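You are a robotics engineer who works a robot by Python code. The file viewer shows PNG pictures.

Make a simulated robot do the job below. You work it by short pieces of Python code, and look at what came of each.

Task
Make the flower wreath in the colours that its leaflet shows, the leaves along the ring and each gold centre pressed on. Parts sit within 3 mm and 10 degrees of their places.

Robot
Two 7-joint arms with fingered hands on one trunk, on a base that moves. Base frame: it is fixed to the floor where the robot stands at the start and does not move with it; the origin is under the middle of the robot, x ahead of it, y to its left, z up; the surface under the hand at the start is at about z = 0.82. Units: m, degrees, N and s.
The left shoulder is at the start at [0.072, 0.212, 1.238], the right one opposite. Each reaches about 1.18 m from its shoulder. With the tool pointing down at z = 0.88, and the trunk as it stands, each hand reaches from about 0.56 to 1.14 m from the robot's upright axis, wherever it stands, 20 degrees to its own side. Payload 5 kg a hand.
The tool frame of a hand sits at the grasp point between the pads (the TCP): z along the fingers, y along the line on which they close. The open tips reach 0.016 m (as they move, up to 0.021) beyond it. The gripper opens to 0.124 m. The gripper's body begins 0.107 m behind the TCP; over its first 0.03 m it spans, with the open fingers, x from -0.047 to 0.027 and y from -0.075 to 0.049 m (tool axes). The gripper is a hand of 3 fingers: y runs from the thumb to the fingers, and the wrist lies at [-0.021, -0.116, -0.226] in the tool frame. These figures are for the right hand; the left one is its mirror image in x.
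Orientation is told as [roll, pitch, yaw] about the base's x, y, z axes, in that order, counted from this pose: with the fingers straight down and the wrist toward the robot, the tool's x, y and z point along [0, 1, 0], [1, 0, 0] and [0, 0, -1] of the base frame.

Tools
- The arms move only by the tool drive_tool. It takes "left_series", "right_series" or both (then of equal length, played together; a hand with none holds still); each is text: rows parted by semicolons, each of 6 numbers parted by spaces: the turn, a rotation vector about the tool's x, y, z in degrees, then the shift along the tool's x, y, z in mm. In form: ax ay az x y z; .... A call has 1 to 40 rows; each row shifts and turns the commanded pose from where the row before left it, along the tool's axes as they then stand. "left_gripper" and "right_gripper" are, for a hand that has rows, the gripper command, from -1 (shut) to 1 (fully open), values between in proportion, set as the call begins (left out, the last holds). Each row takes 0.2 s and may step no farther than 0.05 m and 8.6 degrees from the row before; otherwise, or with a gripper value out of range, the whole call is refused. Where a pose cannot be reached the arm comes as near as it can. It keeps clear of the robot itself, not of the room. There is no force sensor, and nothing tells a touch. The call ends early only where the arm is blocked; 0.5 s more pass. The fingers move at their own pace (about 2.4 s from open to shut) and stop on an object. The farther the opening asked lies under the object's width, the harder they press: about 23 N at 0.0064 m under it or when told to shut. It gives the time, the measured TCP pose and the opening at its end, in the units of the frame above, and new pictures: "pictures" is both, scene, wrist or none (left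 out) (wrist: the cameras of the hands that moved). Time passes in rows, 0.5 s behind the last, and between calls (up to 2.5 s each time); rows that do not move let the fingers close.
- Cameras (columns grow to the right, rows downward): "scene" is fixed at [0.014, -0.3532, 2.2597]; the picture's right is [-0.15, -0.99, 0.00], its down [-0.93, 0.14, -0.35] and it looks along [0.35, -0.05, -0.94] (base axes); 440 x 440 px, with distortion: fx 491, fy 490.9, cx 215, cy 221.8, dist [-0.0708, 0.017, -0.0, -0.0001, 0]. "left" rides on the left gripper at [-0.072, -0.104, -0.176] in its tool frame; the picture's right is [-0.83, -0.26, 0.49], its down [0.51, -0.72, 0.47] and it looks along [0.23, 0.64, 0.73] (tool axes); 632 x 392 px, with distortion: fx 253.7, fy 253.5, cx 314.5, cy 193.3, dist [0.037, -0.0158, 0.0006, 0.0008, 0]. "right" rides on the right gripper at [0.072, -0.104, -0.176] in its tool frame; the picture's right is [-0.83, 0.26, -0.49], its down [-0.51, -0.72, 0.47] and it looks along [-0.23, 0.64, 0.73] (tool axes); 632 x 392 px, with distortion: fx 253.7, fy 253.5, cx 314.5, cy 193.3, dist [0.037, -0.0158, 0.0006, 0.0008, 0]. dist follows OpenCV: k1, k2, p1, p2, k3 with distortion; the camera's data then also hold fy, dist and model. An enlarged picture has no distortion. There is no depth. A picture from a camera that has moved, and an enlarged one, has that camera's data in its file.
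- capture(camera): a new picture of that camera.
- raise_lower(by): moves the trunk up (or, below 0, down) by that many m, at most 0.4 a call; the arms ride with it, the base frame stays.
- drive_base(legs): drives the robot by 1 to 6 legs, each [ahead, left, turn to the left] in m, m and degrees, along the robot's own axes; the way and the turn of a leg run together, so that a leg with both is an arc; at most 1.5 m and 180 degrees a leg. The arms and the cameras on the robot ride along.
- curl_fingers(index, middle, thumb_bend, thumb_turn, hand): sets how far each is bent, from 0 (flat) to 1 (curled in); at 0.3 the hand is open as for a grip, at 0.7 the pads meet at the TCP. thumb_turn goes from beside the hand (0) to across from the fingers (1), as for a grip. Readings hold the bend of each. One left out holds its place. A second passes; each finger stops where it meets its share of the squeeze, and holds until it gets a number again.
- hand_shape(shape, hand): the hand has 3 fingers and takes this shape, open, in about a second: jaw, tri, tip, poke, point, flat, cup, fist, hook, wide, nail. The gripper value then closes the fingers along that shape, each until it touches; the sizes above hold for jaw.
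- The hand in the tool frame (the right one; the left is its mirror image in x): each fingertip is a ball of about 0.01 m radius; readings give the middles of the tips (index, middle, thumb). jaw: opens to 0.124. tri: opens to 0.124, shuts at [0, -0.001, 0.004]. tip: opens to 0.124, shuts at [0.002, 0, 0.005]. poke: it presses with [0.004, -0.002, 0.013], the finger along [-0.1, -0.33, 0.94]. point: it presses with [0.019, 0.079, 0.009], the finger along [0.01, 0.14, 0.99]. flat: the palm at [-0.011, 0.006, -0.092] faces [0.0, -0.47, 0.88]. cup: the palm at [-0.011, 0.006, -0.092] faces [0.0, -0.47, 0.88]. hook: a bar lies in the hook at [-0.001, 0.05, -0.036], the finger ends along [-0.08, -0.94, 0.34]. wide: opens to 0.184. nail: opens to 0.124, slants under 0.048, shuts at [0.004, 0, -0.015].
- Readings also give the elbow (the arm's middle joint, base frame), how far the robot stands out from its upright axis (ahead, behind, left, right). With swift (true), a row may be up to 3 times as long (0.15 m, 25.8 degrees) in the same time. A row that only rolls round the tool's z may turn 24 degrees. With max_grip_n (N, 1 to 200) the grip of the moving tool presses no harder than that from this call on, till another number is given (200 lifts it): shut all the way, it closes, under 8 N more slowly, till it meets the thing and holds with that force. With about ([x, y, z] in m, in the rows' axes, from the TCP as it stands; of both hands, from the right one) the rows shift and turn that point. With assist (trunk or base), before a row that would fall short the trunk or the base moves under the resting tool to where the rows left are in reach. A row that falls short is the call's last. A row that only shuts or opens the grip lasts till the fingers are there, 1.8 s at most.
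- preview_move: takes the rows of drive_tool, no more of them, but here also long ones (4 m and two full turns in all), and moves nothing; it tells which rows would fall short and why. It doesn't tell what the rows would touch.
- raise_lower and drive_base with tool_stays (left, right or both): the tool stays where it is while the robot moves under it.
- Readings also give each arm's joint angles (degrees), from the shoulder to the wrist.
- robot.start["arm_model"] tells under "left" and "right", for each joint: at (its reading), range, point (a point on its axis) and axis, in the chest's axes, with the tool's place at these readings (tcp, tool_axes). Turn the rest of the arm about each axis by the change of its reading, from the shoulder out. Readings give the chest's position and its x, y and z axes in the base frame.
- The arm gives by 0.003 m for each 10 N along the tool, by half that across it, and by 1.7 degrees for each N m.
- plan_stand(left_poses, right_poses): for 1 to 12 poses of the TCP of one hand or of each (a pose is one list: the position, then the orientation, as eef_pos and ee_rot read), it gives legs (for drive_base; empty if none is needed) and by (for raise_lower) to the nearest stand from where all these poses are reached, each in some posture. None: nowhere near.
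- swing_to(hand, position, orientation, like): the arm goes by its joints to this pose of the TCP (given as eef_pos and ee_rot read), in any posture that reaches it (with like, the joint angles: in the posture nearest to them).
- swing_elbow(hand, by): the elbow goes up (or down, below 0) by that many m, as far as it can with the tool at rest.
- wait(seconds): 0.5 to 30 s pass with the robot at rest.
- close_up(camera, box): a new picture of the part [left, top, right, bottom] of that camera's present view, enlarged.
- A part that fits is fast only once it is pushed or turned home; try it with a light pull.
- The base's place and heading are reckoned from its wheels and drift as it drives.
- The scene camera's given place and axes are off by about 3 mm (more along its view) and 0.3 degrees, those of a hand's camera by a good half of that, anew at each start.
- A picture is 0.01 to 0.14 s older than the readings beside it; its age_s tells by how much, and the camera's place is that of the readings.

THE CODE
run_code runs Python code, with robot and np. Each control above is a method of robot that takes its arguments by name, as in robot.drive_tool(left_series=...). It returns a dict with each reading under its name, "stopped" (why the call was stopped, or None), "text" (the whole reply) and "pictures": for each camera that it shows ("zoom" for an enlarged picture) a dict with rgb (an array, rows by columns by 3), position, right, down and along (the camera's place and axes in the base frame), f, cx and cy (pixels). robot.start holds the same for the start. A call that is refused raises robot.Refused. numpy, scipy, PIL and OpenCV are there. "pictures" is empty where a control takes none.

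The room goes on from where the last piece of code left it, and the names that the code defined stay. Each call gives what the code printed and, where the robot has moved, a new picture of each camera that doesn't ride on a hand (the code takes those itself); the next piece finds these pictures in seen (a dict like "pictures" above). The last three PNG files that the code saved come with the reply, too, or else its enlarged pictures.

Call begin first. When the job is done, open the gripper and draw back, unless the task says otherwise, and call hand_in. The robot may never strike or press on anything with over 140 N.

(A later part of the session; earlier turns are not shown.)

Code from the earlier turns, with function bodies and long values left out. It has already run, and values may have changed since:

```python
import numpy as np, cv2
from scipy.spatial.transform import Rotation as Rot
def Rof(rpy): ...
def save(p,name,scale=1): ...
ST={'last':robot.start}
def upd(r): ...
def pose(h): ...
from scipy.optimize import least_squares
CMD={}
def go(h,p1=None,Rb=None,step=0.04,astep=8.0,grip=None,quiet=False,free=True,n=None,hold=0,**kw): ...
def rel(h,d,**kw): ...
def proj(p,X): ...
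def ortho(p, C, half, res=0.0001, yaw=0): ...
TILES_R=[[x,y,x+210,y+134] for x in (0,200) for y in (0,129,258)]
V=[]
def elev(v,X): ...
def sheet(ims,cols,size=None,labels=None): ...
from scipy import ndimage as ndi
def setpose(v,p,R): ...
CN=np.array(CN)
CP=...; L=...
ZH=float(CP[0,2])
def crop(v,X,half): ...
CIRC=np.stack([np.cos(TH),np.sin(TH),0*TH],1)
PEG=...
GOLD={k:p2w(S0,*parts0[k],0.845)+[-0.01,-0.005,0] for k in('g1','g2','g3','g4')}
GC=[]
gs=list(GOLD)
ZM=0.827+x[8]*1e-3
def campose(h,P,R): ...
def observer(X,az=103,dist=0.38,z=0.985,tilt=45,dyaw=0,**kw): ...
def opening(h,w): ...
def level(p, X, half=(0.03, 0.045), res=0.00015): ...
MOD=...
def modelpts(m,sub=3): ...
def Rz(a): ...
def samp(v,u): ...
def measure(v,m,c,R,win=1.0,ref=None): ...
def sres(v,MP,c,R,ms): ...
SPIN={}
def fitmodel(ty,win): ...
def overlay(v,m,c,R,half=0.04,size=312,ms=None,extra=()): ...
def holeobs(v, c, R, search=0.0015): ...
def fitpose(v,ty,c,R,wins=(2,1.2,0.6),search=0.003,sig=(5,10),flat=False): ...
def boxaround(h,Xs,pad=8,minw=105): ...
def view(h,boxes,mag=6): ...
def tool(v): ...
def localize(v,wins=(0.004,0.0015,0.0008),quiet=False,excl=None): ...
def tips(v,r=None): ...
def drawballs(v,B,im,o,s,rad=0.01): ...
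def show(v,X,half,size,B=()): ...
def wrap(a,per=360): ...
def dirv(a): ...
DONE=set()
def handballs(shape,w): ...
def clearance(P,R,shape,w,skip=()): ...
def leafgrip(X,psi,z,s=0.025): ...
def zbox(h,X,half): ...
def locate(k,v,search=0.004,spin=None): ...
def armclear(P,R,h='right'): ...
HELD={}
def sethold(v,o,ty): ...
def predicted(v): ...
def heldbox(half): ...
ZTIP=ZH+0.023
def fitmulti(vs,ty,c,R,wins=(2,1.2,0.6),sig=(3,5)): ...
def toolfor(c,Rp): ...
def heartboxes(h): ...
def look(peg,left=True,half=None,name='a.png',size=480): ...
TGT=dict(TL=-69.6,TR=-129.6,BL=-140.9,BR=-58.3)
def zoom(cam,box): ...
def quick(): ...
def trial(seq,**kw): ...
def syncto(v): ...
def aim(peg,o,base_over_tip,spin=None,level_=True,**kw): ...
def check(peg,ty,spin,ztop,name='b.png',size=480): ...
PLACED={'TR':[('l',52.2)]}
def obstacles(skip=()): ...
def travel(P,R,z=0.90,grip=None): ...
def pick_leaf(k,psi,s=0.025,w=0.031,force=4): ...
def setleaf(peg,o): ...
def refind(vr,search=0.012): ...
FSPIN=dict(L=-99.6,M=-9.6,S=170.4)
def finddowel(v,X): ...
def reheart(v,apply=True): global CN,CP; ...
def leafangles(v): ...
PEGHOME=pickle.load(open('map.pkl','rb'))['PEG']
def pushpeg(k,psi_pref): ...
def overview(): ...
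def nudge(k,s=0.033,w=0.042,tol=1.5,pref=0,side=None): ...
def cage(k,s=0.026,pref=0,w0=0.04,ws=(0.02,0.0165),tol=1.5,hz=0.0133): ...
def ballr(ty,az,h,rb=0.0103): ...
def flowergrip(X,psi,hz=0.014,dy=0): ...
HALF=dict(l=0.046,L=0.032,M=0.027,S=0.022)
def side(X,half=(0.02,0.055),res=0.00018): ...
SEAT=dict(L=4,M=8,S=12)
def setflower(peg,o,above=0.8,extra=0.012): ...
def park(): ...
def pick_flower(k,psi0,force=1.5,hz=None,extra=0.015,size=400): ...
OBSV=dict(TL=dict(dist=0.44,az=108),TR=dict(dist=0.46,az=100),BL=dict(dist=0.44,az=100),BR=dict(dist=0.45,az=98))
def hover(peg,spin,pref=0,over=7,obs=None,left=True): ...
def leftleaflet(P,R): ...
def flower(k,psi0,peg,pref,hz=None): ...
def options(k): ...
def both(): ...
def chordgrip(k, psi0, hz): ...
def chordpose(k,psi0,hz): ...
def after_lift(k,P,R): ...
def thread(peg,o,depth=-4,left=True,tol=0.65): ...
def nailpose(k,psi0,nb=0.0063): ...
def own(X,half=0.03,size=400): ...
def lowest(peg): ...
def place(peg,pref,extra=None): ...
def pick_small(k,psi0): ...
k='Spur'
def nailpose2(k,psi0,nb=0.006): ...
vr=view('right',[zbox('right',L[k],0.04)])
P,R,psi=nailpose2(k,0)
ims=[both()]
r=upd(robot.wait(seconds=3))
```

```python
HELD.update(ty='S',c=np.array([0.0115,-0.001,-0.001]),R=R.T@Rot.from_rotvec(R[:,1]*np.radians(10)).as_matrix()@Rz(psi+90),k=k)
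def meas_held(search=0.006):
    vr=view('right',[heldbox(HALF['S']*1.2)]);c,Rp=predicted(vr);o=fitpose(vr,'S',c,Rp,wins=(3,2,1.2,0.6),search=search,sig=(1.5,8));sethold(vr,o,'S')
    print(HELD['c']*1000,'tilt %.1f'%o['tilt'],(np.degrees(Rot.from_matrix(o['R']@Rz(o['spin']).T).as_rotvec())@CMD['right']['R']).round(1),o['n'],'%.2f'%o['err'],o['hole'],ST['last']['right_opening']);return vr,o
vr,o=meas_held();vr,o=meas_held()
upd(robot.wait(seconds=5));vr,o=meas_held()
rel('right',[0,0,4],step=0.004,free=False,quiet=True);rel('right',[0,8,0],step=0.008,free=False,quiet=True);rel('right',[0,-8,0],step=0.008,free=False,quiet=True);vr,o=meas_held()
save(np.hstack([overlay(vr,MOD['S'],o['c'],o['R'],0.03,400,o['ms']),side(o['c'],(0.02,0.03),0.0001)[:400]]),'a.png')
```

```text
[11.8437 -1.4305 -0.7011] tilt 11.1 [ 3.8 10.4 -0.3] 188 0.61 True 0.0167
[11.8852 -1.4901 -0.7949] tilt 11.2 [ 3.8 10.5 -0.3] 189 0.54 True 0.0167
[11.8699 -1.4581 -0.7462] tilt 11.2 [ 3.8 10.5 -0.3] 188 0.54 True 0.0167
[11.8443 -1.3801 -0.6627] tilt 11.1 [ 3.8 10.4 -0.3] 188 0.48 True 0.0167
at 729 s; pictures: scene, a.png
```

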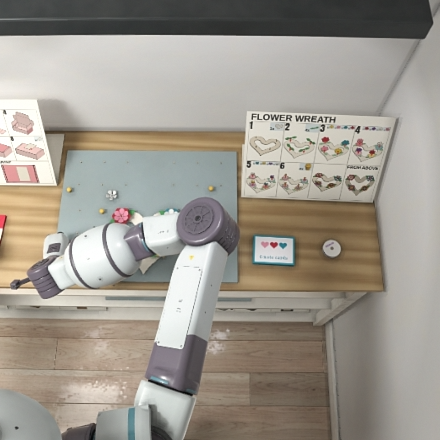

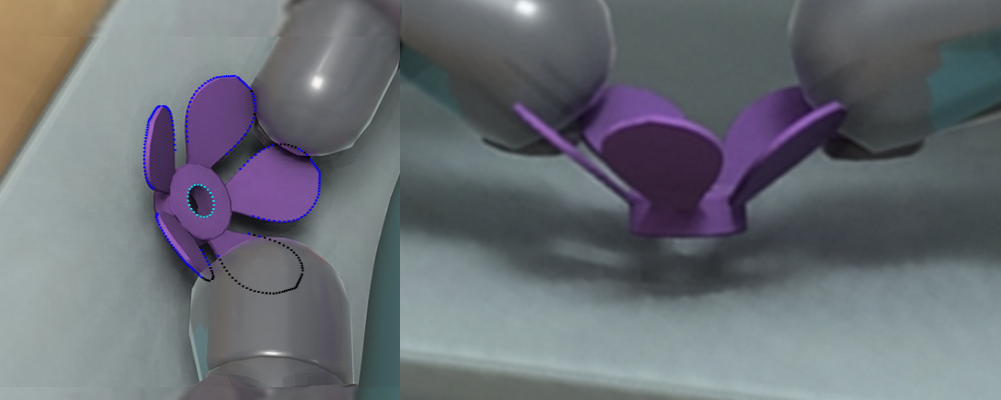

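```python
DONE.add(k);rel('right',[0,0,40],step=0.006,quiet=True);park()
o=place('TR',14)
```

```text
right at [ 0.5719 -0.3212  0.9204] [-10.4  -3.9  12.3] err [ 0.5 -0.5  0.4] open 0.0167 q [ 133   66 -123  119   44  -51   58]
elbow [0.1954, 0.4017, 0.8841]
loc right 152 shift [ 0.53 -1.37  0.33 -0.07  0.06 -0.24] res 0.044 px
loc left 159 shift [ 0.03 -4.48 -1.87 -0.03  0.16 -0.34] res 0.020 px
hub-peg xy 0.18 -1.19 | base over tip 7.5 over ring 30.5 | tilt 1.0 spin 104.1 n [178, 133] [0.66, 0.37] True slip [ 0.3 -0.2 -0.4]
pre [-0.06  0.21  0.62]
loc right 147 shift [-0.49 -0.55  0.54 -0.05 -0.04 -0.08] res 0.043 px
loc left 161 shift [-0.22 -4.14 -2.04 -0.01  0.18 -0.3 ] res 0.013 px
hub-peg xy -0.41 0.08 | base over tip -3.7 over ring 19.3 | tilt 0.8 spin 103.9 n [183, 152] [0.48, 0.32] True slip [-0.2  0.2  0.3]
slip 0.4 turn 0.8 on True
release 1.8 above the seat
loc right 152 shift [-0.06 -1.07 -1.08 -0.   -0.13  0.11] res 0.038 px
loc left 155 shift [-0.73 -3.85 -1.54 -0.03  0.19 -0.12] res 0.014 px
off [-0.4 -0.2 -0.1] tilt 0.7 spin 103.3 err -0.9 [260, 167] [0.52, 0.45]
at 748 s; pictures: scene, a.png, b.png
```

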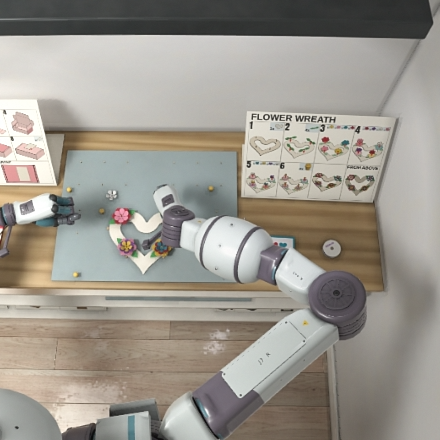

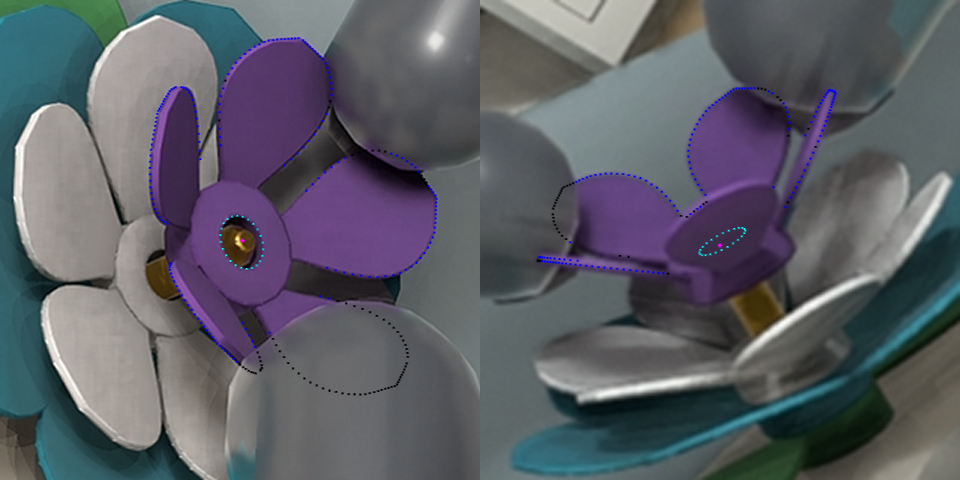

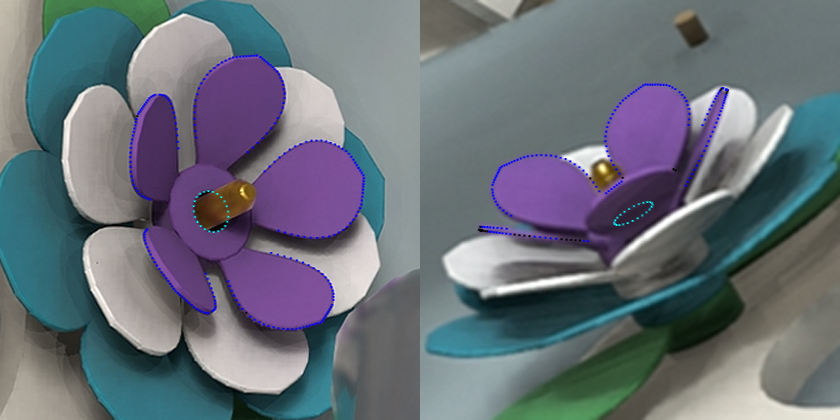

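```python
def pick_small(k,psi0):
    p=CMD['right']['p'];go('right',[p[0],p[1],max(p[2],0.91)],quiet=True,step=0.02);park()
    P,R,psi=nailpose(k,psi0);print(clearance(P,R,'nail',0.036,[k]));travel(P,R,z=0.91,grip=opening('right',0.036));go('right',P+[0,0,0.025],R,quiet=True,hold=2,step=0.015)
    vr=view('right',[zbox('right',L[k],0.04)]);old=L[k].copy();o=locate(k,vr,spin=SPIN[k])
    if o is None or o['n']<80 or np.linalg.norm(L[k]-old)>0.004: save(show(vr,old,0.09,700),'a.png');print('CHECK');return None
    syncto(vr);P,R,psi=nailpose(k,psi0);go('right',P,R,step=0.005,free=False,quiet=True)
    r=go('right',grip=opening('right',0.016),hold=7,max_grip_n=1.8,free=False,quiet=True);print(r['right_opening'],r['right_fingertips'][::2])
    rel('right',[0,0,4],step=0.002,free=False,quiet=True);upd(robot.wait(seconds=3))
    return after_lift(k,P,R)
o=pick_small('Swhi',77)
if o: o=place('TL',14)
```

```text
[(21.0, 'pin'), (24.2, 'pin'), (36.3, 'L@TL')]
right at [ 0.6831 -0.1308  0.9092] [ 0.2 -0.2 77.5] err [-0.4  1.5 -0.8] open 0.0365 q [ 119   40 -104   80  122  -50  -52]
Swhi moved [ 1.5  0.4 -0. ] spin 22.9 n 225 err 0.32
0.0184 [[0.0049, 0.0168, -0.0135], [0.0034, -0.0219, -0.0168]]
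0.016 [[0.0049, 0.0168, -0.0135], [0.0037, -0.0218, -0.0159]]
held [11.0994 -2.5794  0.0188] shift [ 0.5994 -1.7794  0.9811] tilt 7.7 spin 25.3 146 0.54 True
right at [ 0.5986 -0.1673  0.9205] [-7.  -3.1 12. ] err [-0.2  0.7  0.5] open 0.0158 q [ 129   49 -118  116   46  -57   72]
elbow [0.135, 0.4765, 0.8926]
loc right 52 shift [-0.13 -0.91 -0.06 -0.03 -0.03 -0.05] res 0.013 px
loc left 138 shift [ 1.24 -3.58 -1.97  0.08  0.17 -0.02] res 0.017 px
hub-peg xy -0.09 -0.29 | base over tip 7.5 over ring 30.5 | tilt 0.4 spin -40.0 n [193, 134] [0.45, 0.23] True slip [0.1 0.1 0.3]
pre [-0.11 -0.83  2.11]
pre [-0.3  -0.53  2.27]
loc right 50 shift [-0.19 -0.28 -0.31  0.06 -0.03 -0.02] res 0.012 px
loc left 140 shift [ 1.65 -3.56 -1.77  0.07  0.2  -0.07] res 0.018 px
hub-peg xy 0.02 0.37 | base over tip -4.1 over ring 18.9 | tilt 1.1 spin -39.7 n [198, 154] [0.47, 0.34] True slip [ 0.2  0.  -0.2]
slip 0.3 turn 0.9 on True
release 1.4 above the seat
loc right 55 shift [ 0.37 -0.57 -0.57  0.1   0.01 -0.03] res 0.021 px
loc left 147 shift [ 1.44 -3.54 -1.6   0.09  0.18 -0.05] res 0.021 px
off [-0.1  0.2 -0. ] tilt 0.4 spin -42.1 err -2.3 [265, 168] [0.25, 0.22]
at 780 s; pictures: scene, p.png, a.png, b.png
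```

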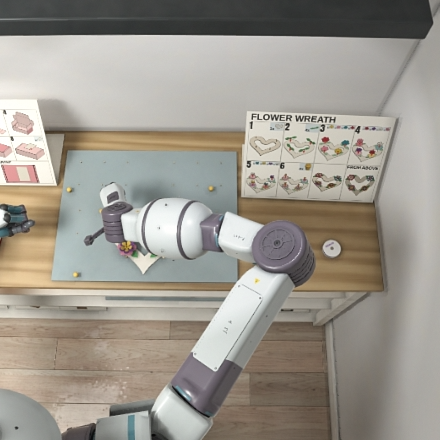

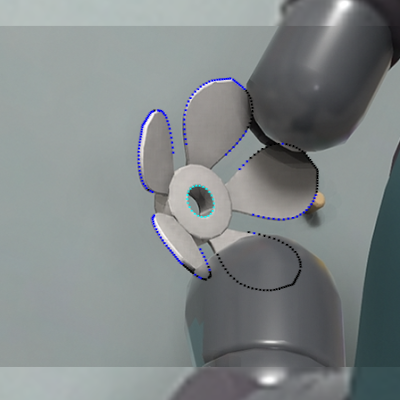

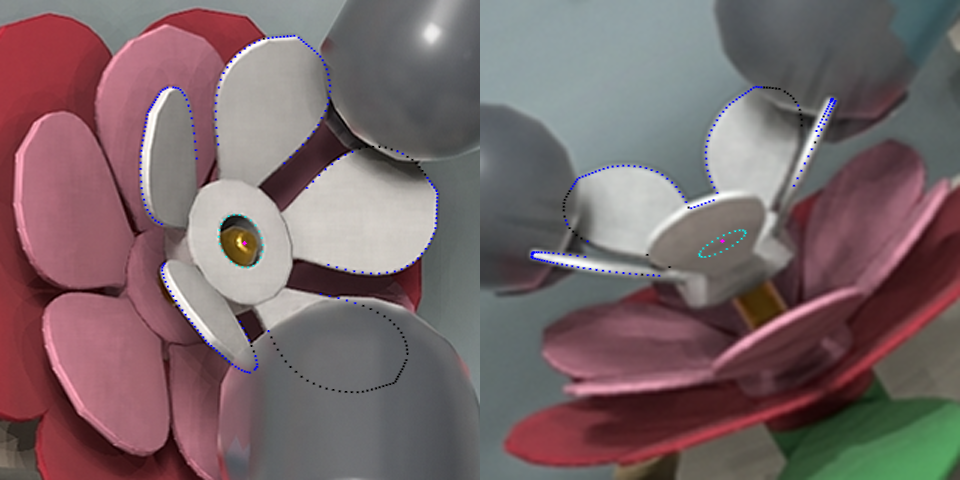

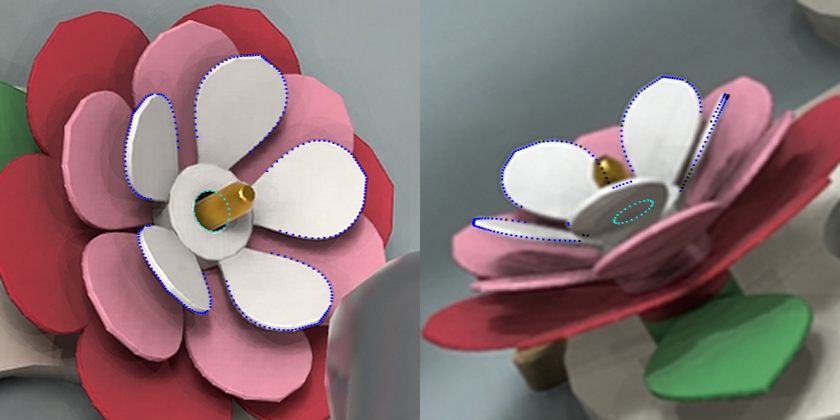

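```python
rel('right',[0,0,30],quiet=True);park();upd(robot.hand_shape(shape='tip',hand='right'))
go('right',[0.54,-0.31,0.93],Rof([0,0,15]),grip=0.6)
v=view('right',TILES_R,mag=3);localize(v);reheart(v);syncto(v)
print({k:np.round((PEG[k]-PEGHOME[k])[:2]*1000,1) for k in PEG})
def leaftips(v):
    out={}
    for k in PEG:
        X=PEG[k]+[0,0,0.004];sp=PLACED[k][0][1];ref=np.array([70,150,80.]);MP=modelpts(MOD['l'])
        for win in(3,1.5,0.8):
            ms=measure(v,MOD['l'],X,Rz(sp),win,ref);ms['ok']&=np.linalg.norm(MP[0].reshape(-1,3),axis=1)>0.031
            if ms['ok'].sum()<6: break
            sp=least_squares(lambda x:sres(v,MP,X,Rz(x[0]),ms),[sp],loss='cauchy',f_scale=1).x[0]
        out[k]=(round(wrap(sp-TGT[k],180),1),int(ms['ok'].sum()))
    print('leaf errors',out)
leaftips(v)
a=ortho(v,[0.53,-0.225,ZH+0.012],(0.13,0.135),0.0003)
observer(GOLD['g3'],az=95,dist=0.33,z=0.94,tilt=55,quiet=True) if False else None
vl=view('left',[boxaround('left',GOLD['g3'])]);b=level(vl,GOLD['g3']+[0,0,0.01],(0.018,0.015),0.00005)
save(a,'a.png');save(b,'b.png');print(elev(vl,GOLD['g3']+[0,0,0.01]))
```

```text
right at [ 0.5389 -0.3089  0.9324] [-0.1  0.1 14.8] err [-1.1  1.1  2.4] open 0.0985 q [ 134   70 -122  119   60  -45   48]
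loc right 182 shift [-1.29 -1.1  -1.33  0.08  0.04 -0.06] res 0.032 px
ring moved [-2.83  2.09 -1.02] res [-8.4  5.5  0.   0.   2.6 -8.  -0.  -4.9]
!! sync far [-6.4162  1.8982 -0.6075]
{'TL': array([-1.3,  0.5]), 'TR': array([-5. ,  1.2]), 'BL': array([-1.5,  3. ]), 'BR': array([-4. ,  3.5])}
leaf errors {'TL': (np.float64(0.3), 47), 'TR': (np.float64(0.8), 37), 'BL': (np.float64(-0.2), 45), 'BR': (np.float64(-1.0), 48)}
23.92794477750497
at 785 s; pictures: scene, a.png, b.png
```

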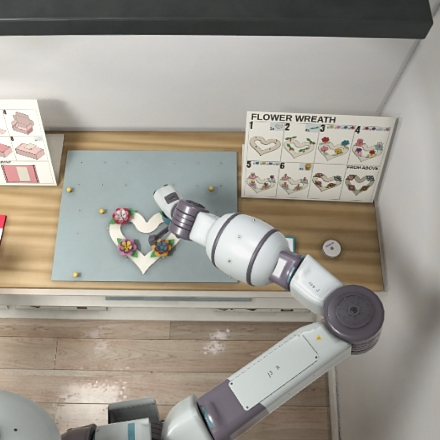

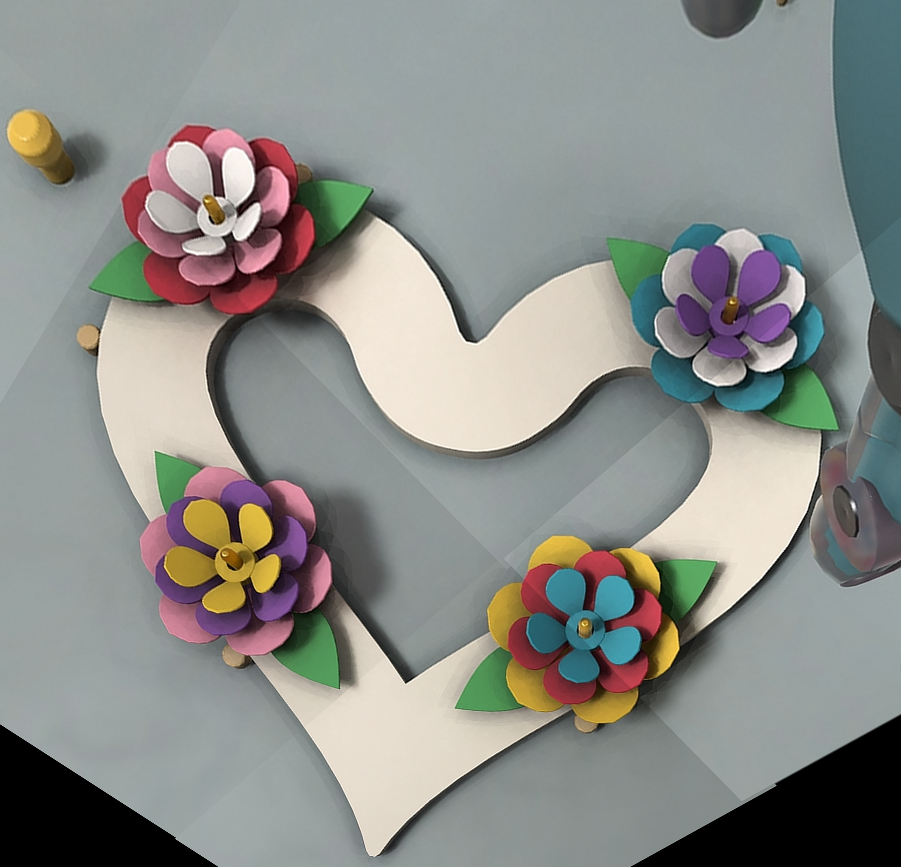

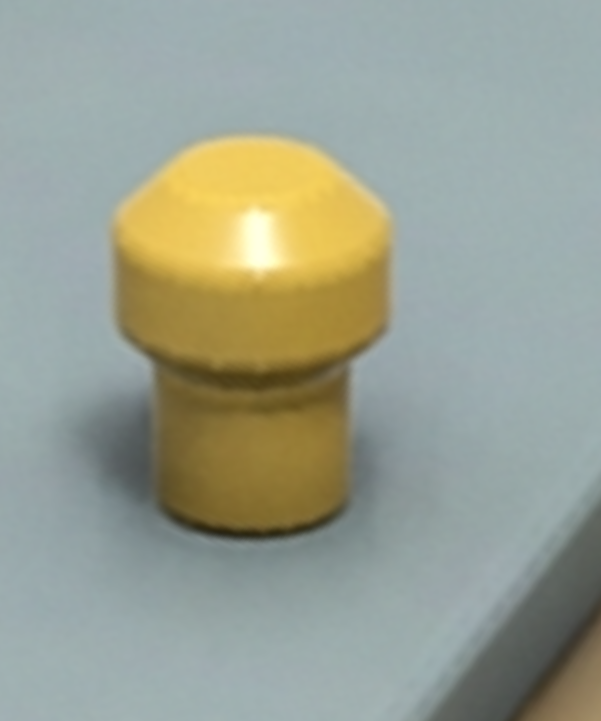

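```python
x=np.array([-2.83,2.09,-1.02]);c_=np.array([0.53,-0.225,0]);Ti=lambda P:(P-c_-np.r_[x[:2]*1e-3,0])@Rz(-x[2]).T+c_
CP=Ti(CP);CN=CN@Rz(-x[2]).T
for k in PEG: PEG[k]=Ti(PEG[k]);TGT[k]-=x[2];PLACED[k]=[(t,s-x[2]) for t,s in PLACED[k]]
for k in FSPIN: FSPIN[k]-=x[2]
print({k:np.round((PEG[k]-PEGHOME[k])[:2]*1000,1) for k in PEG})
v.pop('loc');setpose(v,*campose('right',*v['tool0']));localize(v);syncto(v)
GPR=np.array([4.9,6.95,3.8,7.7,9.5,14.6,18.0])
def goldrings(g):
    r1,r2,r3,h1,h2,h3,h4=g*1e-3
    ring=lambda z,r:CIRC*r+[0,0,z]
    return np.vstack([ring(0,r1),ring(h1,r1)]),np.vstack([ring(h1,r1),ring(h2,r2),ring(h3,r2),ring(h4,r3)])
GREF=np.array([200,160,55.])
def goldmeasure(v,c,R,win,g=None):
    parts=goldrings(GPR if g is None else g);ppm=v['f']/((c-v['position'])@v['along'])*1e-3;U=[proj(v,P@R.T+c) for P in parts];HI=[cv2.convexHull(u.astype(np.float32),returnPoints=False)[:,0] for u in U]
    A=[];B=[];F=[];u=[];n=[];off=[0,len(parts[0])]
    for j in(0,1):
        h=HI[j];other=U[1-j][HI[1-j]].astype(np.float32);cen=U[j][h].mean(0)
        for a,b in zip(h,np.roll(h,-1)):
            e=U[j][b]-U[j][a];ln=np.linalg.norm(e);m=max(1,int(round(ln/ppm/0.7)));nn=np.array([e[1],-e[0]])/(ln+1e-9);nn*=np.sign(nn@(U[j][a]-cen))
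            for f_ in (np.arange(m)+0.5)/m:
                p=U[j][a]+e*f_;q=p+nn*ppm*0.8
                if cv2.pointPolygonTest(other,(float(q[0]),float(q[1])),True)<-0.2*ppm: A.append(a+off[j]);B.append(b+off[j]);F.append(f_);u.append(p);n.append(nn)
    u=np.array(u);n=np.array(n);ex=max(0.6*ppm,2.5);s=np.arange(-win*ppm-ex,win*ppm+ex,0.25);t=np.stack([n[:,1],-n[:,0]],1)
    pr=sum(samp(v,u[:,None]+s[None,:,None]*n[:,None]+o*t[:,None]) for o in(-1,0,1))/3
    yl=(pr[...,0]+pr[...,1])/2-pr[...,2];rel_=yl/(pr.sum(-1)+10)
    mt=(rel_>0.2)&(pr[...,1]>0.62*pr[...,0])&(pr[...,1]<pr[...,0]);mo=rel_<0.15
    gg=np.linalg.norm(ndi.gaussian_filter1d(pr,2.5,axis=1,order=1),axis=2);mm=int(ex*4);g2=gg*(np.roll(mt,mm,1)&np.roll(mo,-mm,1));g2[:,:mm]=0;g2[:,-mm:]=0
    k=g2.argmax(1);j=np.arange(len(u));a,b,cc=gg[j,k-1],gg[j,k],gg[j,np.minimum(k+1,len(s)-1)]
    ok=(g2.max(1)>1.2)&(b>=a)&(b>=cc);o_=s[k]+0.125*(a-cc)/np.where(np.abs(a-2*b+cc)<1e-9,1,a-2*b+cc)
    return dict(A=np.array(A),B=np.array(B),F=np.array(F)[:,None],u=u,n=n,e=u+o_[:,None]*n,ok=ok,ppm=ppm)
def gres(v,c,R,ms,g=None):
    P=np.vstack(goldrings(GPR if g is None else g));ok=ms['ok'];X=P[ms['A'][ok]]*(1-ms['F'][ok])+P[ms['B'][ok]]*ms['F'][ok]
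    return ((proj(v,X@R.T+c)-ms['e'][ok])*ms['n'][ok]).sum(1)/ms['ppm']
I3=np.eye(3);GV=[(k,V[i]) for k,i,c in GC]
for win in(1.5,1,0.6):
    MS=[goldmeasure(v_,GOLD[k],I3,win) for k,v_ in GV]
    f=lambda x:np.r_[np.concatenate([gres(v_,GOLD[k]+np.r_[x[7+2*gs.index(k):9+2*gs.index(k)],0]*1e-3,I3,ms,GPR+x[:7]) for (k,v_),ms in zip(GV,MS)]),x[:7]*0.2]
    so=least_squares(f,np.zeros(15),loss='cauchy',f_scale=0.2);GPR=GPR+so.x[:7]
    for j,k in enumerate(gs): GOLD[k][:2]+=so.x[7+2*j:9+2*j]*1e-3
print(GPR,np.median(np.abs(so.fun)),len(so.fun),GOLD)
def goverlay(v,c,R,ms=None,half=0.022,size=400,extra=()):
    cc=c+R[:,2]*0.008;im,o=crop(v,cc,half);s=size/max(im.shape[:2]);im=cv2.resize(im,None,fx=s,fy=s,interpolation=cv2.INTER_CUBIC);m2=goldmeasure(v,c,R,0.5)
    pt=lambda p:tuple(np.round(((p-o+0.5)*s-0.5)*16).astype(int))
    for p,g in zip(m2['u'],m2['ok']): cv2.circle(im,pt(p),12,(0,0,255) if g else (0,0,0),-1,cv2.LINE_AA,4)
    for X in extra: cv2.circle(im,pt(proj(v,X)),24,(255,0,255),-1,cv2.LINE_AA,4)
    out=np.zeros((size,size,3),np.uint8);out[:im.shape[0],:im.shape[1]]=im[:size,:size];return out
save(sheet([goverlay(v_,GOLD[k],I3,half=0.016,size=240) for k,v_ in GV[::3]],5),'a.png')
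def goldgrip(X,psi,hz):
    R=Rof([0,0,psi]);P=np.array(X)-R@[0.0013,-0.0007,0];P[2]=ZM+hz+0.0045;return P,R
for k in GOLD: print(k,[(p,clearance(*goldgrip(GOLD[k],p,0.0165),'tip',0.03,[k])[0]) for p in(-30,0,30,60)])
```

```text
{'TL': array([ 0.3, -0.4]), 'TR': array([-0.7, -0.2]), 'BL': array([0.3, 0.3]), 'BR': array([-0.4,  0.4])}
loc right 181 shift [-1.29 -1.09 -1.33  0.08  0.04 -0.06] res 0.033 px
[ 4.8376  6.8487  4.0776  6.7302 10.3319 15.1558 17.9818] 0.11605116001882076 1103 {'g1': array([0.7118, 0.0011, 0.8271]), 'g2': array([ 0.6224, -0.0963,  0.8271]), 'g3': array([ 0.4322, -0.0034,  0.8271]), 'g4': array([ 0.6451, -0.4431,  0.8271])}
g1 [(-30, (6.9, 'pin')), (0, (19.1, 'pin')), (30, (30.3, 'pin')), (60, (19.1, 'pin'))]
g2 [(-30, (22.0, 'leaf@TL')), (0, (9.8, 'leaf@TL')), (30, (3.7, 'leaf@TL')), (60, (1.8, 'L@TL'))]
g3 [(-30, (101.9, 'L@BL')), (0, (119.2, 'ring')), (30, (127.2, 'L@BL')), (60, (109.0, 'L@BL'))]
g4 [(-30, (13.4, 'pin')), (0, (25.9, 'pin')), (30, (18.2, 'pin')), (60, (11.2, 'pin'))]
at 785 s; pictures: a.png
```

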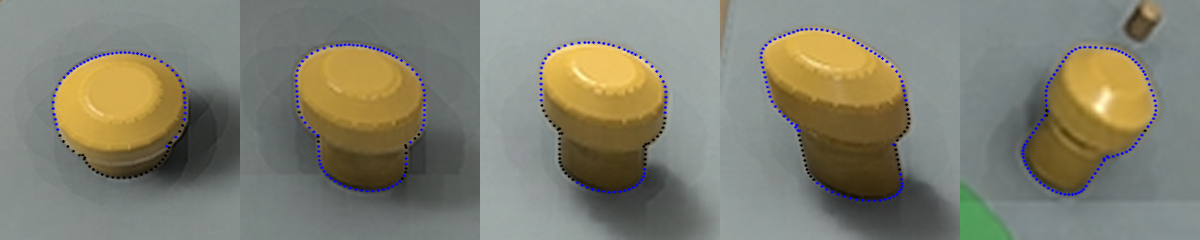

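```python
def stackpts(peg):
    out=[]
    for ty,sp in PLACED[peg][1:]:
        if ty=='g': continue
        Pt=modelpts(MOD[ty],sub=4)[0];pts=np.vstack([(Pt*f+(1-f)*Pt.mean(1,keepdims=True)).reshape(-1,3) for f in(1,0.7,0.4)]);out.append(pts@Rz(sp).T+PEG[peg]+[0,0,SEAT[ty]*1e-3+0.004])
    return np.vstack(out)
pts=stackpts('TR')
for psi in range(-22,51,9):
    hs=[]
    for sg,rb in((1,0.0103),(-1,0.0113)):
        for h in np.arange(0.045,0.02,-0.0002):
            if min(np.linalg.norm(pts-(PEG['TR']+dirv(psi)*sg*r+[0,0,h]),axis=1).min() for r in(0.0172,0.02,0.022))<rb: hs.append(round(h*1000,1));break
    print(psi,hs)
def fitgold(items,c,R,wins=(2,1.2,0.6),sig=(2,8),flat=False):
    # items: (view, frame position, frame rotation); c,R are in that frame
    x=np.zeros(5);c0=np.array(c,float);Rb=R.copy();piv=np.array([0,0,0.014])
    def ps(x):
        Rn=Rb@Rot.from_rotvec(np.radians([x[3],x[4],0])).as_matrix();return c0+Rb@piv+x[:3]*1e-3-Rn@piv,Rn
    pri=np.array([sig[0]]*3+[sig[1]]*2,float)
    if flat: pri[2:]=1e-3
    for win in wins:
        c,R=ps(x);MS=[goldmeasure(v,p+Rf@c,Rf@R,win) for v,p,Rf in items]
        def f(x):
            c,R=ps(x);e=np.concatenate([gres(v,p+Rf@c,Rf@R,ms) for (v,p,Rf),ms in zip(items,MS)])/max(0.25*win,0.15)
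            return np.r_[0.6*e/(1+e*e)**0.35,x/pri]
        so=least_squares(f,x);x=so.x
    c,R=ps(x)
    return dict(c=c,R=R,n=[int(m['ok'].sum()) for m in MS],err=[round(float(np.median(np.abs(gres(v,p+Rf@c,Rf@R,ms)))),2) if ms['ok'].any() else 9 for (v,p,Rf),ms in zip(items,MS)],sd=np.sqrt(np.diag(np.linalg.inv(so.jac.T@so.jac))).round(2))
Z3=np.zeros(3)
def pick_gold(k,psi,hz=0.0175,force=3):
    p=CMD['right']['p'];go('right',[p[0],p[1],max(p[2],0.925)],quiet=True,step=0.02);park()
    P,R=goldgrip(GOLD[k],psi,hz);travel(P,R,z=0.925,grip=opening('right',0.032));go('right',P+[0,0,0.022],R,quiet=True,hold=2,step=0.015)
    vr=view('right',[zbox('right',GOLD[k]+[0,0,0.008],0.025)]);o=fitgold([(vr,Z3,I3)],GOLD[k],I3,wins=(3,2,1,0.6),flat=True);print('gold moved',(o['c']-GOLD[k])*1000,o['n'],o['err'])
    a=goverlay(vr,o['c'],I3,size=300)
    if o['n'][0]<25 or o['err'][0]>0.3: save(show(vr,GOLD[k],0.08,600),'a.png');print('CHECK');return None
    GOLD[k]=o['c'];syncto(vr);P,R=goldgrip(GOLD[k],psi,hz);go('right',P,R,step=0.005,free=False,quiet=True)
    go('right',grip=opening('right',0.02),hold=3,max_grip_n=force,free=False,quiet=True)
    r=go('right',grip=opening('right',0.007),hold=6,max_grip_n=force,free=False,quiet=True);print(r['right_opening'],r['right_fingertips'][::2])
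    HELD.update(ty='g',c=R.T@(GOLD[k]-P),R=R.T@I3,k=k)
    rel('right',[0,0,8],step=0.002,free=False,quiet=True);r=upd(robot.wait(seconds=1.5));print(r['right_opening'])
    vr=view('right',[heldbox(0.025)]);o=fitgold([(vr,*tool(vr))],HELD['c'],HELD['R'],wins=(3,2,1,0.6),sig=(1,4));print('held',o['c']*1000,(o['c']-HELD['c'])*1000,o['n'],o['err'])
    p,Rt=tool(vr);save(np.hstack([a,goverlay(vr,p+Rt@o['c'],Rt@o['R'],size=300)]),'p.png');HELD.update(c=o['c'],R=o['R']);return o
o=pick_gold('g4',0)
```

```text
-22 [np.float64(34.4), np.float64(35.6)]
-13 [np.float64(33.6), np.float64(36.2)]
-4 [np.float64(32.4), np.float64(36.4)]
5 [np.float64(33.6), np.float64(36.0)]
14 [np.float64(34.6), np.float64(35.4)]
23 [np.float64(35.0), np.float64(34.6)]
32 [np.float64(35.4), np.float64(33.6)]
41 [np.float64(35.0), np.float64(34.8)]
50 [np.float64(34.4), np.float64(35.6)]
right at [ 0.6451 -0.4439  0.9263] [0.1 0.6 0. ] err [-0.7  0.5  1.3] open 0.0401 q [ 132   67 -121   98   68  -42   43]
gold moved [-0.4421  0.4964  0.    ] [42] [0.07]
0.0145 [[0.0033, 0.0151, 0.005], [-0.0003, -0.016, 0.0033]]
0.0145
held [ 0.4533  0.1199 21.6647] [-0.8467  0.8199 -0.3353] [33] [0.07]
at 796 s; pictures: scene, p.png
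```

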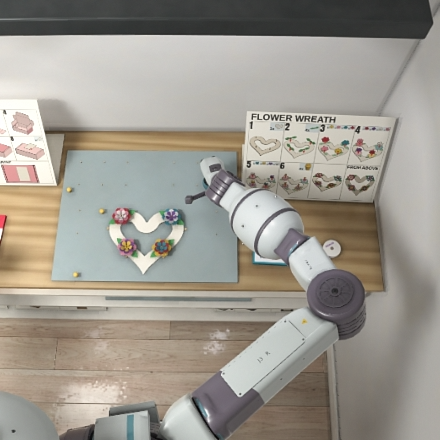

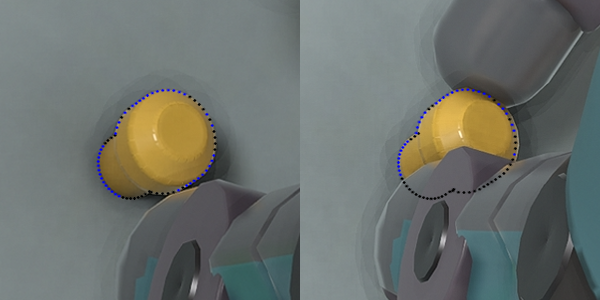

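```python
def gviews():
    vr=view('right',heartboxes('right')+[heldbox(0.02)]);localize(vr,quiet=True);p,R=tool(vr);syncto(vr)
    vl=view('left',heartboxes('left')+[boxaround('left',p+R@HELD['c'])]);localize(vl,quiet=True);return [(vr,p,R),(vl,p,R)]
def gpose(peg,over,psi,level_=True):
    Rt=Rof([0,0,psi])
    if level_:
        a=Rt@HELD['R'][:,2];rv=np.cross(a,[0,0,1.]);Rt=Rot.from_rotvec(rv).as_matrix()@Rt
    return np.r_[PEG[peg][:2],ZTIP+over*1e-3]-Rt@HELD['c'],Rt
def greport(peg,items,o,name='a.png',size=300):
    v,p,R=items[-1];c=p+R@o['c'];ax=R@o['R'][:,2];d=(c-PEG[peg])*1000
    print('base-peg xy %.2f %.2f over tip %.1f | tilt %.1f'%(d[0],d[1],d[2]-23,np.degrees(np.arccos(ax[2]))),o['n'],o['err'],o['sd'],'in hand',(o['c']*1000).round(1))
    tip=[np.r_[PEG[peg][:2],ZTIP]];save(np.hstack([goverlay(v,p+R@o['c'],R@o['R'],size=size,extra=tip) for v,p,R in items]),name);return d-[0,0,23]
def hover_gold(peg,psi=28):
    p=CMD['right']['p'];go('right',[p[0],p[1],0.93],quiet=True,step=0.008)
    P,R=gpose(peg,10,-15,False);go('right',[P[0],P[1],0.93],R,step=0.025,astep=6);observer(PEG[peg],quiet=True,**OBSV[peg])
    go('right',P,R,step=0.008,quiet=True);it=gviews()
    o=fitgold(it,HELD['c'],HELD['R'],wins=(3,2,1,0.6));HELD.update(c=o['c'],R=o['R']);greport(peg,it,o)
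    P,R=gpose(peg,7,psi);go('right',P,R,step=0.008,astep=6,quiet=True);CMD['right']['vp']+=0.3e-6;it+=gviews()
    o=fitgold(it,HELD['c'],HELD['R']);HELD.update(c=o['c'],R=o['R'],psi=psi);greport(peg,it,o);return o
o=hover_gold('TR')
```

```text
right at [ 0.57   -0.3088  0.9294] [  0.1   0.1 -15. ] err [ 2.6  1.1 -0.6] open 0.0133 q [ 130   63 -117  119   50  -65   83]
elbow [0.1927, 0.3965, 0.8866]
base-peg xy 1.31 -0.02 over tip 10.4 | tilt 4.1 [32, 62] [0.15, 0.14] [0.15 0.16 0.08 0.85 0.87] in hand [ 0.7  0.8 20.7]
base-peg xy 0.54 -0.75 over tip 7.0 | tilt 0.8 [33, 71, 28, 61] [0.21, 0.29, 0.38, 0.09] [0.11 0.09 0.06 0.64 0.55] in hand [ 0.4  1.1 21.2]
at 806 s; pictures: scene, a.png
```

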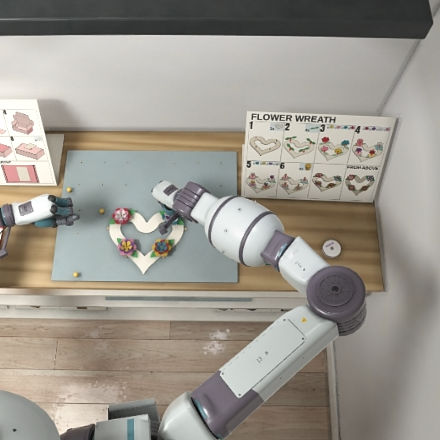

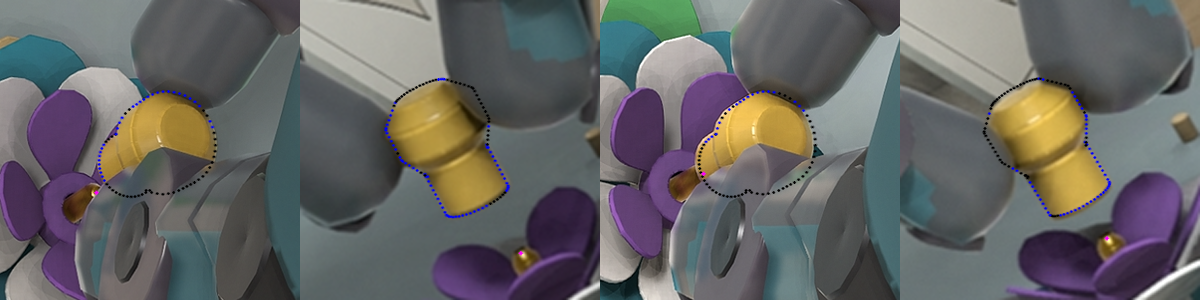

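```python
for i in range(2):
    it=gviews();o=fitgold(it,HELD['c'],HELD['R'],wins=(1.2,0.6));greport('TR',it,o,size=420);print(o['R'][:,2],ST['last']['right_opening'],ST['last']['right_fingertips'][::2])
    if i==0: upd(robot.wait(seconds=4))
HELD.update(c=o['c'],R=o['R'])
```

```text
base-peg xy 0.33 -0.04 over tip 7.0 | tilt 1.8 [32, 66] [0.2, 0.1] [0.12 0.09 0.08 0.79 0.64] in hand [ 1.1  1.3 21.3]
[-0.0269 -0.0738 -0.9969] 0.0125 [[0.0033, 0.0151, 0.005], [-0.0001, -0.0157, 0.0042]]
base-peg xy 0.16 0.12 over tip 6.4 | tilt 1.2 [29, 74] [0.08, 0.12] [0.11 0.08 0.09 0.77 0.6 ] in hand [ 0.9  1.3 21.8]
[-0.0156 -0.0658 -0.9977] 0.0125 [[0.0033, 0.0151, 0.005], [-0.0001, -0.0157, 0.0042]]
at 810 s; pictures: scene, a.png
```

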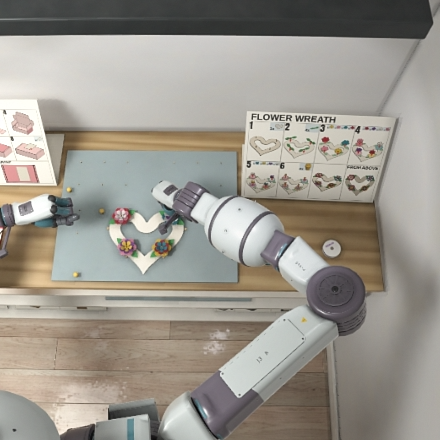

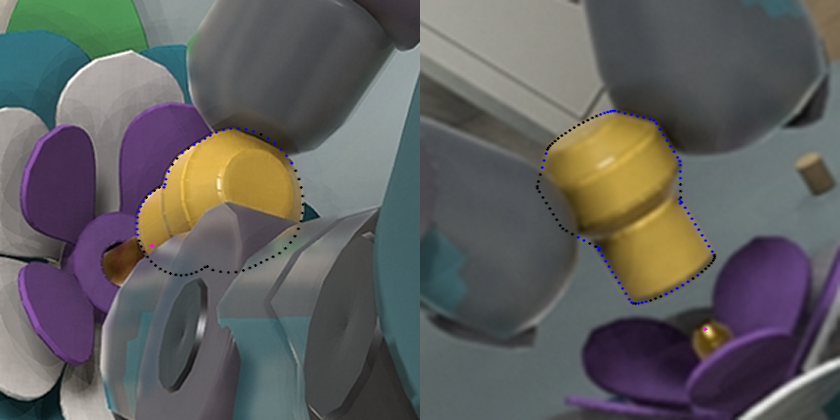

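```python
def gaim(peg,over,**kw):
    R=CMD['right']['R'];return go('right',np.r_[PEG[peg][:2],ZTIP+over*1e-3]-R@HELD['c'],R,free=False,quiet=True,**kw)
def glook(peg,name='a.png',size=420,wins=(2,1.2,0.6)):
    it=gviews();o=fitgold(it,HELD['c'],HELD['R'],wins=wins);HELD.update(c=o['c'],R=o['R']);return greport(peg,it,o,name,size),o
gaim('TR',2.0);d,o=glook('TR')
if np.hypot(*d[:2])>0.7: gaim('TR',4.5);gaim('TR',2.0);d,o=glook('TR')
gaim('TR',-4.5,step=0.0015);d,o=glook('TR');print(ST['last']['right_opening'],ST['last']['right_fingertips'][::2],(pose('right')[0]-CMD['right']['p'])*1000)
```

```text
base-peg xy -0.99 0.18 over tip 1.3 | tilt 1.6 [32, 59] [0.07, 0.11] [0.1  0.08 0.09 0.7  0.69] in hand [ 0.8  1.  21.9]
base-peg xy -0.04 -0.12 over tip 1.9 | tilt 0.9 [32, 61] [0.08, 0.1] [0.1  0.08 0.08 0.71 0.76] in hand [ 0.8  1.1 21.8]
base-peg xy 0.31 0.36 over tip -4.2 | tilt 1.4 [31, 29] [0.08, 0.08] [0.1  0.08 0.09 0.9  1.02] in hand [ 0.8  1.6 21.8]
0.0126 [[0.0033, 0.0151, 0.005], [-0.0001, -0.0157, 0.0042]] [0.8737 1.9635 1.2793]
at 813 s; pictures: scene, a.png
```

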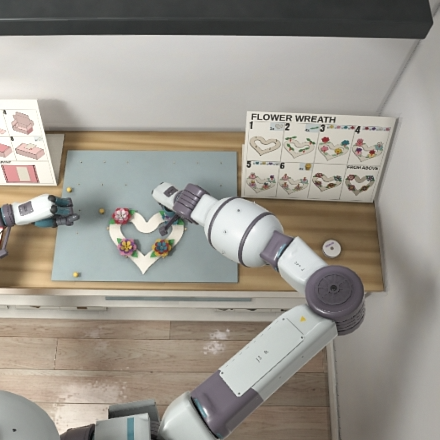

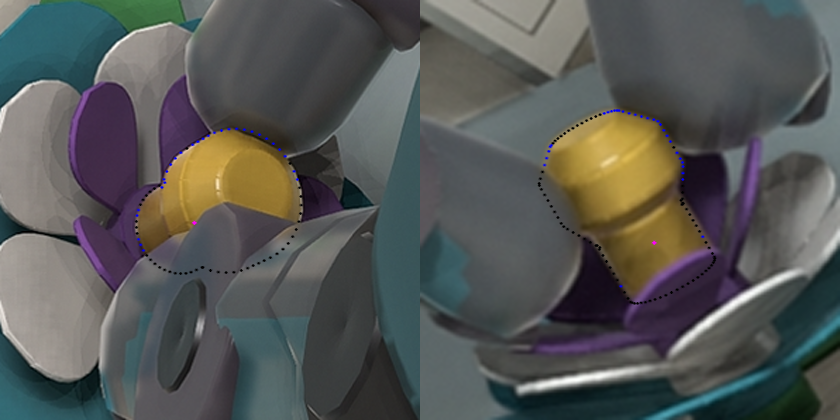

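```python
def gcheck(peg,z0=17,name='b.png',size=420):
    X=PEG[peg]+[0,0,z0*1e-3]
    vr=view('right',heartboxes('right')+[zbox('right',X+[0,0,0.008],0.022)]);localize(vr,quiet=True);syncto(vr);vl=view('left',heartboxes('left')+[boxaround('left',X)]);localize(vl,quiet=True)
    it=[(vr,Z3,I3),(vl,Z3,I3)];o=fitgold(it,X,I3,wins=(3,2,1.2,0.6),sig=(3,5));d=(o['c']-PEG[peg])*1000;top=(o['c']+o['R'][:,2]*0.018-PEG[peg])*1000
    print(peg,'base',d.round(2),'top',top.round(2),'gap over the seat %.2f'%(d[2]-16),'tilt %.1f'%np.degrees(np.arccos(o['R'][2,2])),o['n'],o['err'])
    save(np.hstack([goverlay(v,o['c'],o['R'],size=size,half=0.026) for v,_,_ in it]),name);return o
go('right',grip=opening('right',0.026),hold=5,free=False,quiet=True);rel('right',[0,0,25],step=0.006,quiet=True)
o=gcheck('TR',18)
```

```text
TR base [ 0.03  0.23 15.52] top [-0.38 -0.42 33.5 ] gap over the seat -0.48 tilt 2.4 [27, 29] [0.08, 0.07]
at 817 s; pictures: scene, b.png
```

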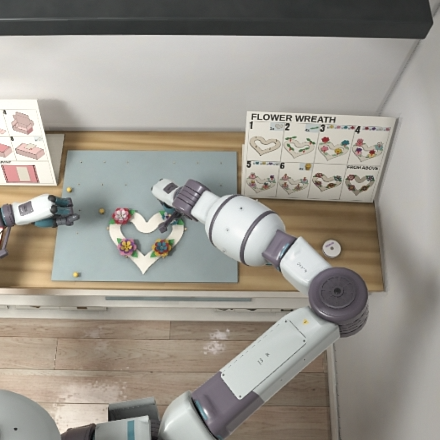

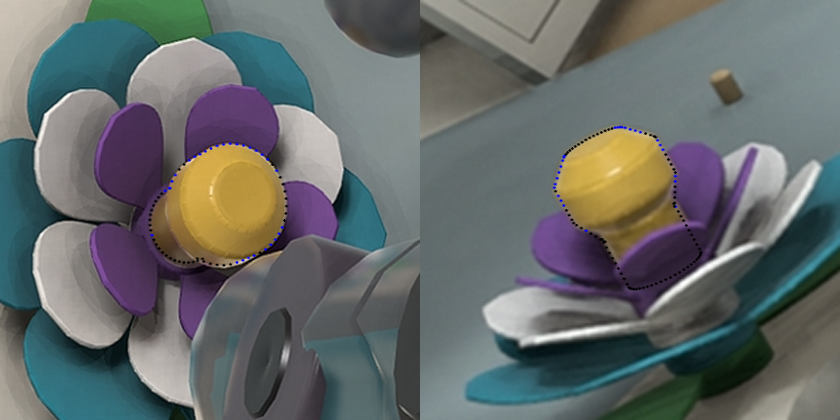

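```python
PLACED['TR'].append(('g',0));DONE.add('g4')
def gold(k,psi,peg,psip=28):
    o=pick_gold(k,psi,hz=0.0168,force=2.5)
    if o is None or o['n'][0]<15 or o['err'][0]>0.25: print('CHECK pick');return
    DONE.add(k);p=CMD['right']['p'];go('right',[p[0],p[1],0.925],quiet=True,step=0.012)
    P,R=gpose(peg,8,psip,False);go('right',[P[0],P[1],0.925],R,step=0.03,astep=7,quiet=True);observer(PEG[peg],quiet=True,**OBSV[peg])
    go('right',P,R,step=0.01,quiet=True);d,o=glook(peg,wins=(3,2,1,0.6))
    if min(o['n'])<15: print('CHECK hover');return
    go('right',*gpose(peg,2.5,psip),step=0.004,free=False,quiet=True);d,o=glook(peg)
    for i in range(3):
        if np.hypot(*d[:2])<0.65: break
        gaim(peg,4.5);gaim(peg,2.0);d,o=glook(peg)
    h0=HELD['c'].copy();gaim(peg,-4.0,step=0.0015);d,o=glook(peg,size=360);print('moved in hand',(HELD['c']-h0)*1000)
    if d[2]<-2.3 and np.hypot(*d[:2])<1.0 and min(o['n'])>8:
        go('right',grip=opening('right',0.026),hold=5,free=False,quiet=True);rel('right',[0,0,25],step=0.006,quiet=True)
        o=gcheck(peg,16.5,size=360);PLACED[peg].append(('g',0))
    else: print('CHECK entry')
gold('g3',20,'BR')
```

```text
right at [ 0.4316 -0.0052  0.925 ] [ 0.1  0.3 20.5] err [-1.7 -0.8  0. ] open 0.0313 q [ 125   39 -112  133   44  -67   87]
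gold moved [0.3184 0.0172 0.    ] [50] [0.03]
0.0123 [[0.002, 0.0143, 0.0045], [0.0006, -0.0161, 0.0025]]
0.0122
held [ 1.1858 -0.1158 20.9375] [-0.1142  0.5842 -0.3625] [39] [0.11]
elbow [0.1374, 0.4534, 0.8772]
base-peg xy -1.36 -1.03 over tip 8.8 | tilt 5.9 [40, 74] [0.07, 0.1] [0.09 0.08 0.1  0.6  0.54] in hand [ 1.5 -1.1 20.3]
base-peg xy -0.55 0.09 over tip 1.9 | tilt 0.2 [41, 64] [0.06, 0.09] [0.08 0.07 0.07 0.6  0.69] in hand [ 1.5 -1.1 20.4]
base-peg xy 0.10 -0.05 over tip -3.5 | tilt 1.4 [41, 37] [0.06, 0.05] [0.08 0.08 0.08 0.62 0.76] in hand [ 1.2 -1.3 20.4]
moved in hand [-0.2765 -0.1991 -0.0323]
BR base [-0.12 -0.14 15.7 ] top [-0.26 -0.09 33.7 ] gap over the seat -0.30 tilt 0.5 [35, 33] [0.04, 0.05]
at 846 s; pictures: scene, p.png, a.png, b.png
```

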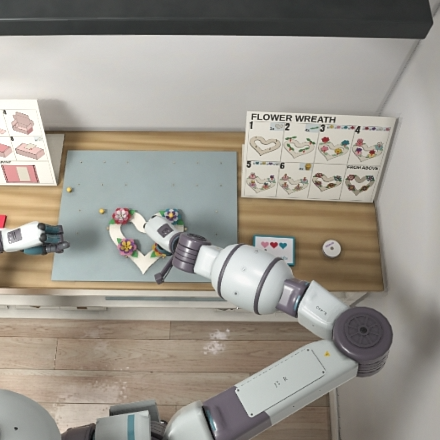

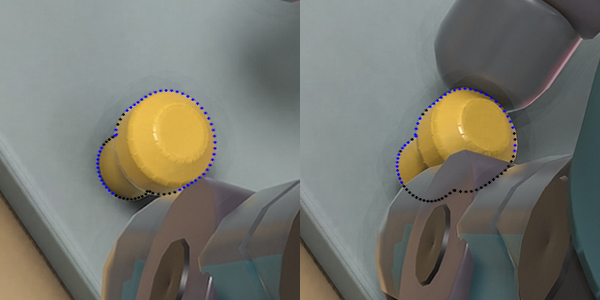

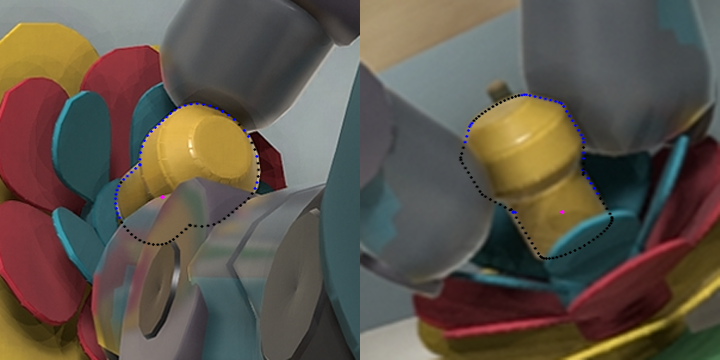

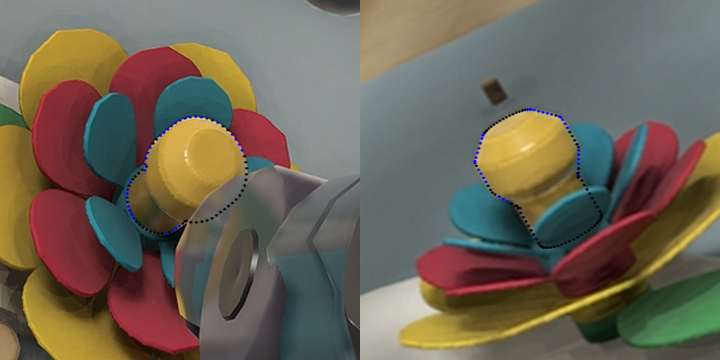

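```python
for ps in(0,-12,-24):
    P,R=goldgrip(GOLD['g1'],ps,0.0168);print(ps,[leftleaflet(P+[0,0,z],R).min() for z in(0,0.03,0.075)],clearance(P,R,'tip',0.032,['g1'])[0])
gold('g2',-20,'BL')
```

```text
0 [np.float64(0.04), np.float64(0.043), np.float64(0.051)] (19.5, 'pin')
-12 [np.float64(0.055), np.float64(0.054), np.float64(0.06)] (14.3, 'pin')
-24 [np.float64(0.065), np.float64(0.064), np.float64(0.07)] (9.2, 'pin')
right at [ 0.6247 -0.0964  0.9253] [ -0.3  -0.2 -19.9] err [2.1 1.4 0.3] open 0.0313 q [ 122   37 -108  109   51  -79  100]
gold moved [ 1.1184 -0.3039  0.    ] [42] [0.08]
0.0107 [[0.0026, 0.0137, 0.0044], [0.0004, -0.0171, 0.0032]]
0.0112
held [ 0.7292 -1.0466 21.7017] [-0.5708 -0.3466  0.4017] [30] [0.09]
elbow [0.1074, 0.4955, 0.8913]
base-peg xy 0.32 2.14 over tip 7.4 | tilt 8.0 [17, 66] [0.25, 0.13] [0.16 0.1  0.09 1.57 1.16] in hand [ 2.7 -0.6 21.7]
base-peg xy 0.43 -0.75 over tip 1.2 | tilt 3.0 [13, 40] [0.41, 0.06] [0.17 0.09 0.14 3.78 3.12] in hand [ 1.5  0.2 22.3]
base-peg xy -1.24 1.61 over tip 2.8 | tilt 7.7 [12, 56] [0.42, 0.16] [0.23 0.11 0.13 1.81 1.45] in hand [ 3.4  0.5 21.5]
base-peg xy -0.33 -0.37 over tip 1.6 | tilt 4.2 [14, 49] [0.29, 0.07] [0.2  0.1  0.12 2.8  2.4 ] in hand [ 2.9  0.3 21.9]
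base-peg xy -1.32 1.74 over tip -4.1 | tilt 10.5 [8, 13] [0.15, 0.23] [0.42 0.21 0.18 2.2  1.08] in hand [ 5.1  0.3 22.1]
moved in hand [ 2.2068 -0.0449  0.2023]
CHECK entry
at 872 s; pictures: scene, p.png, a.png
```

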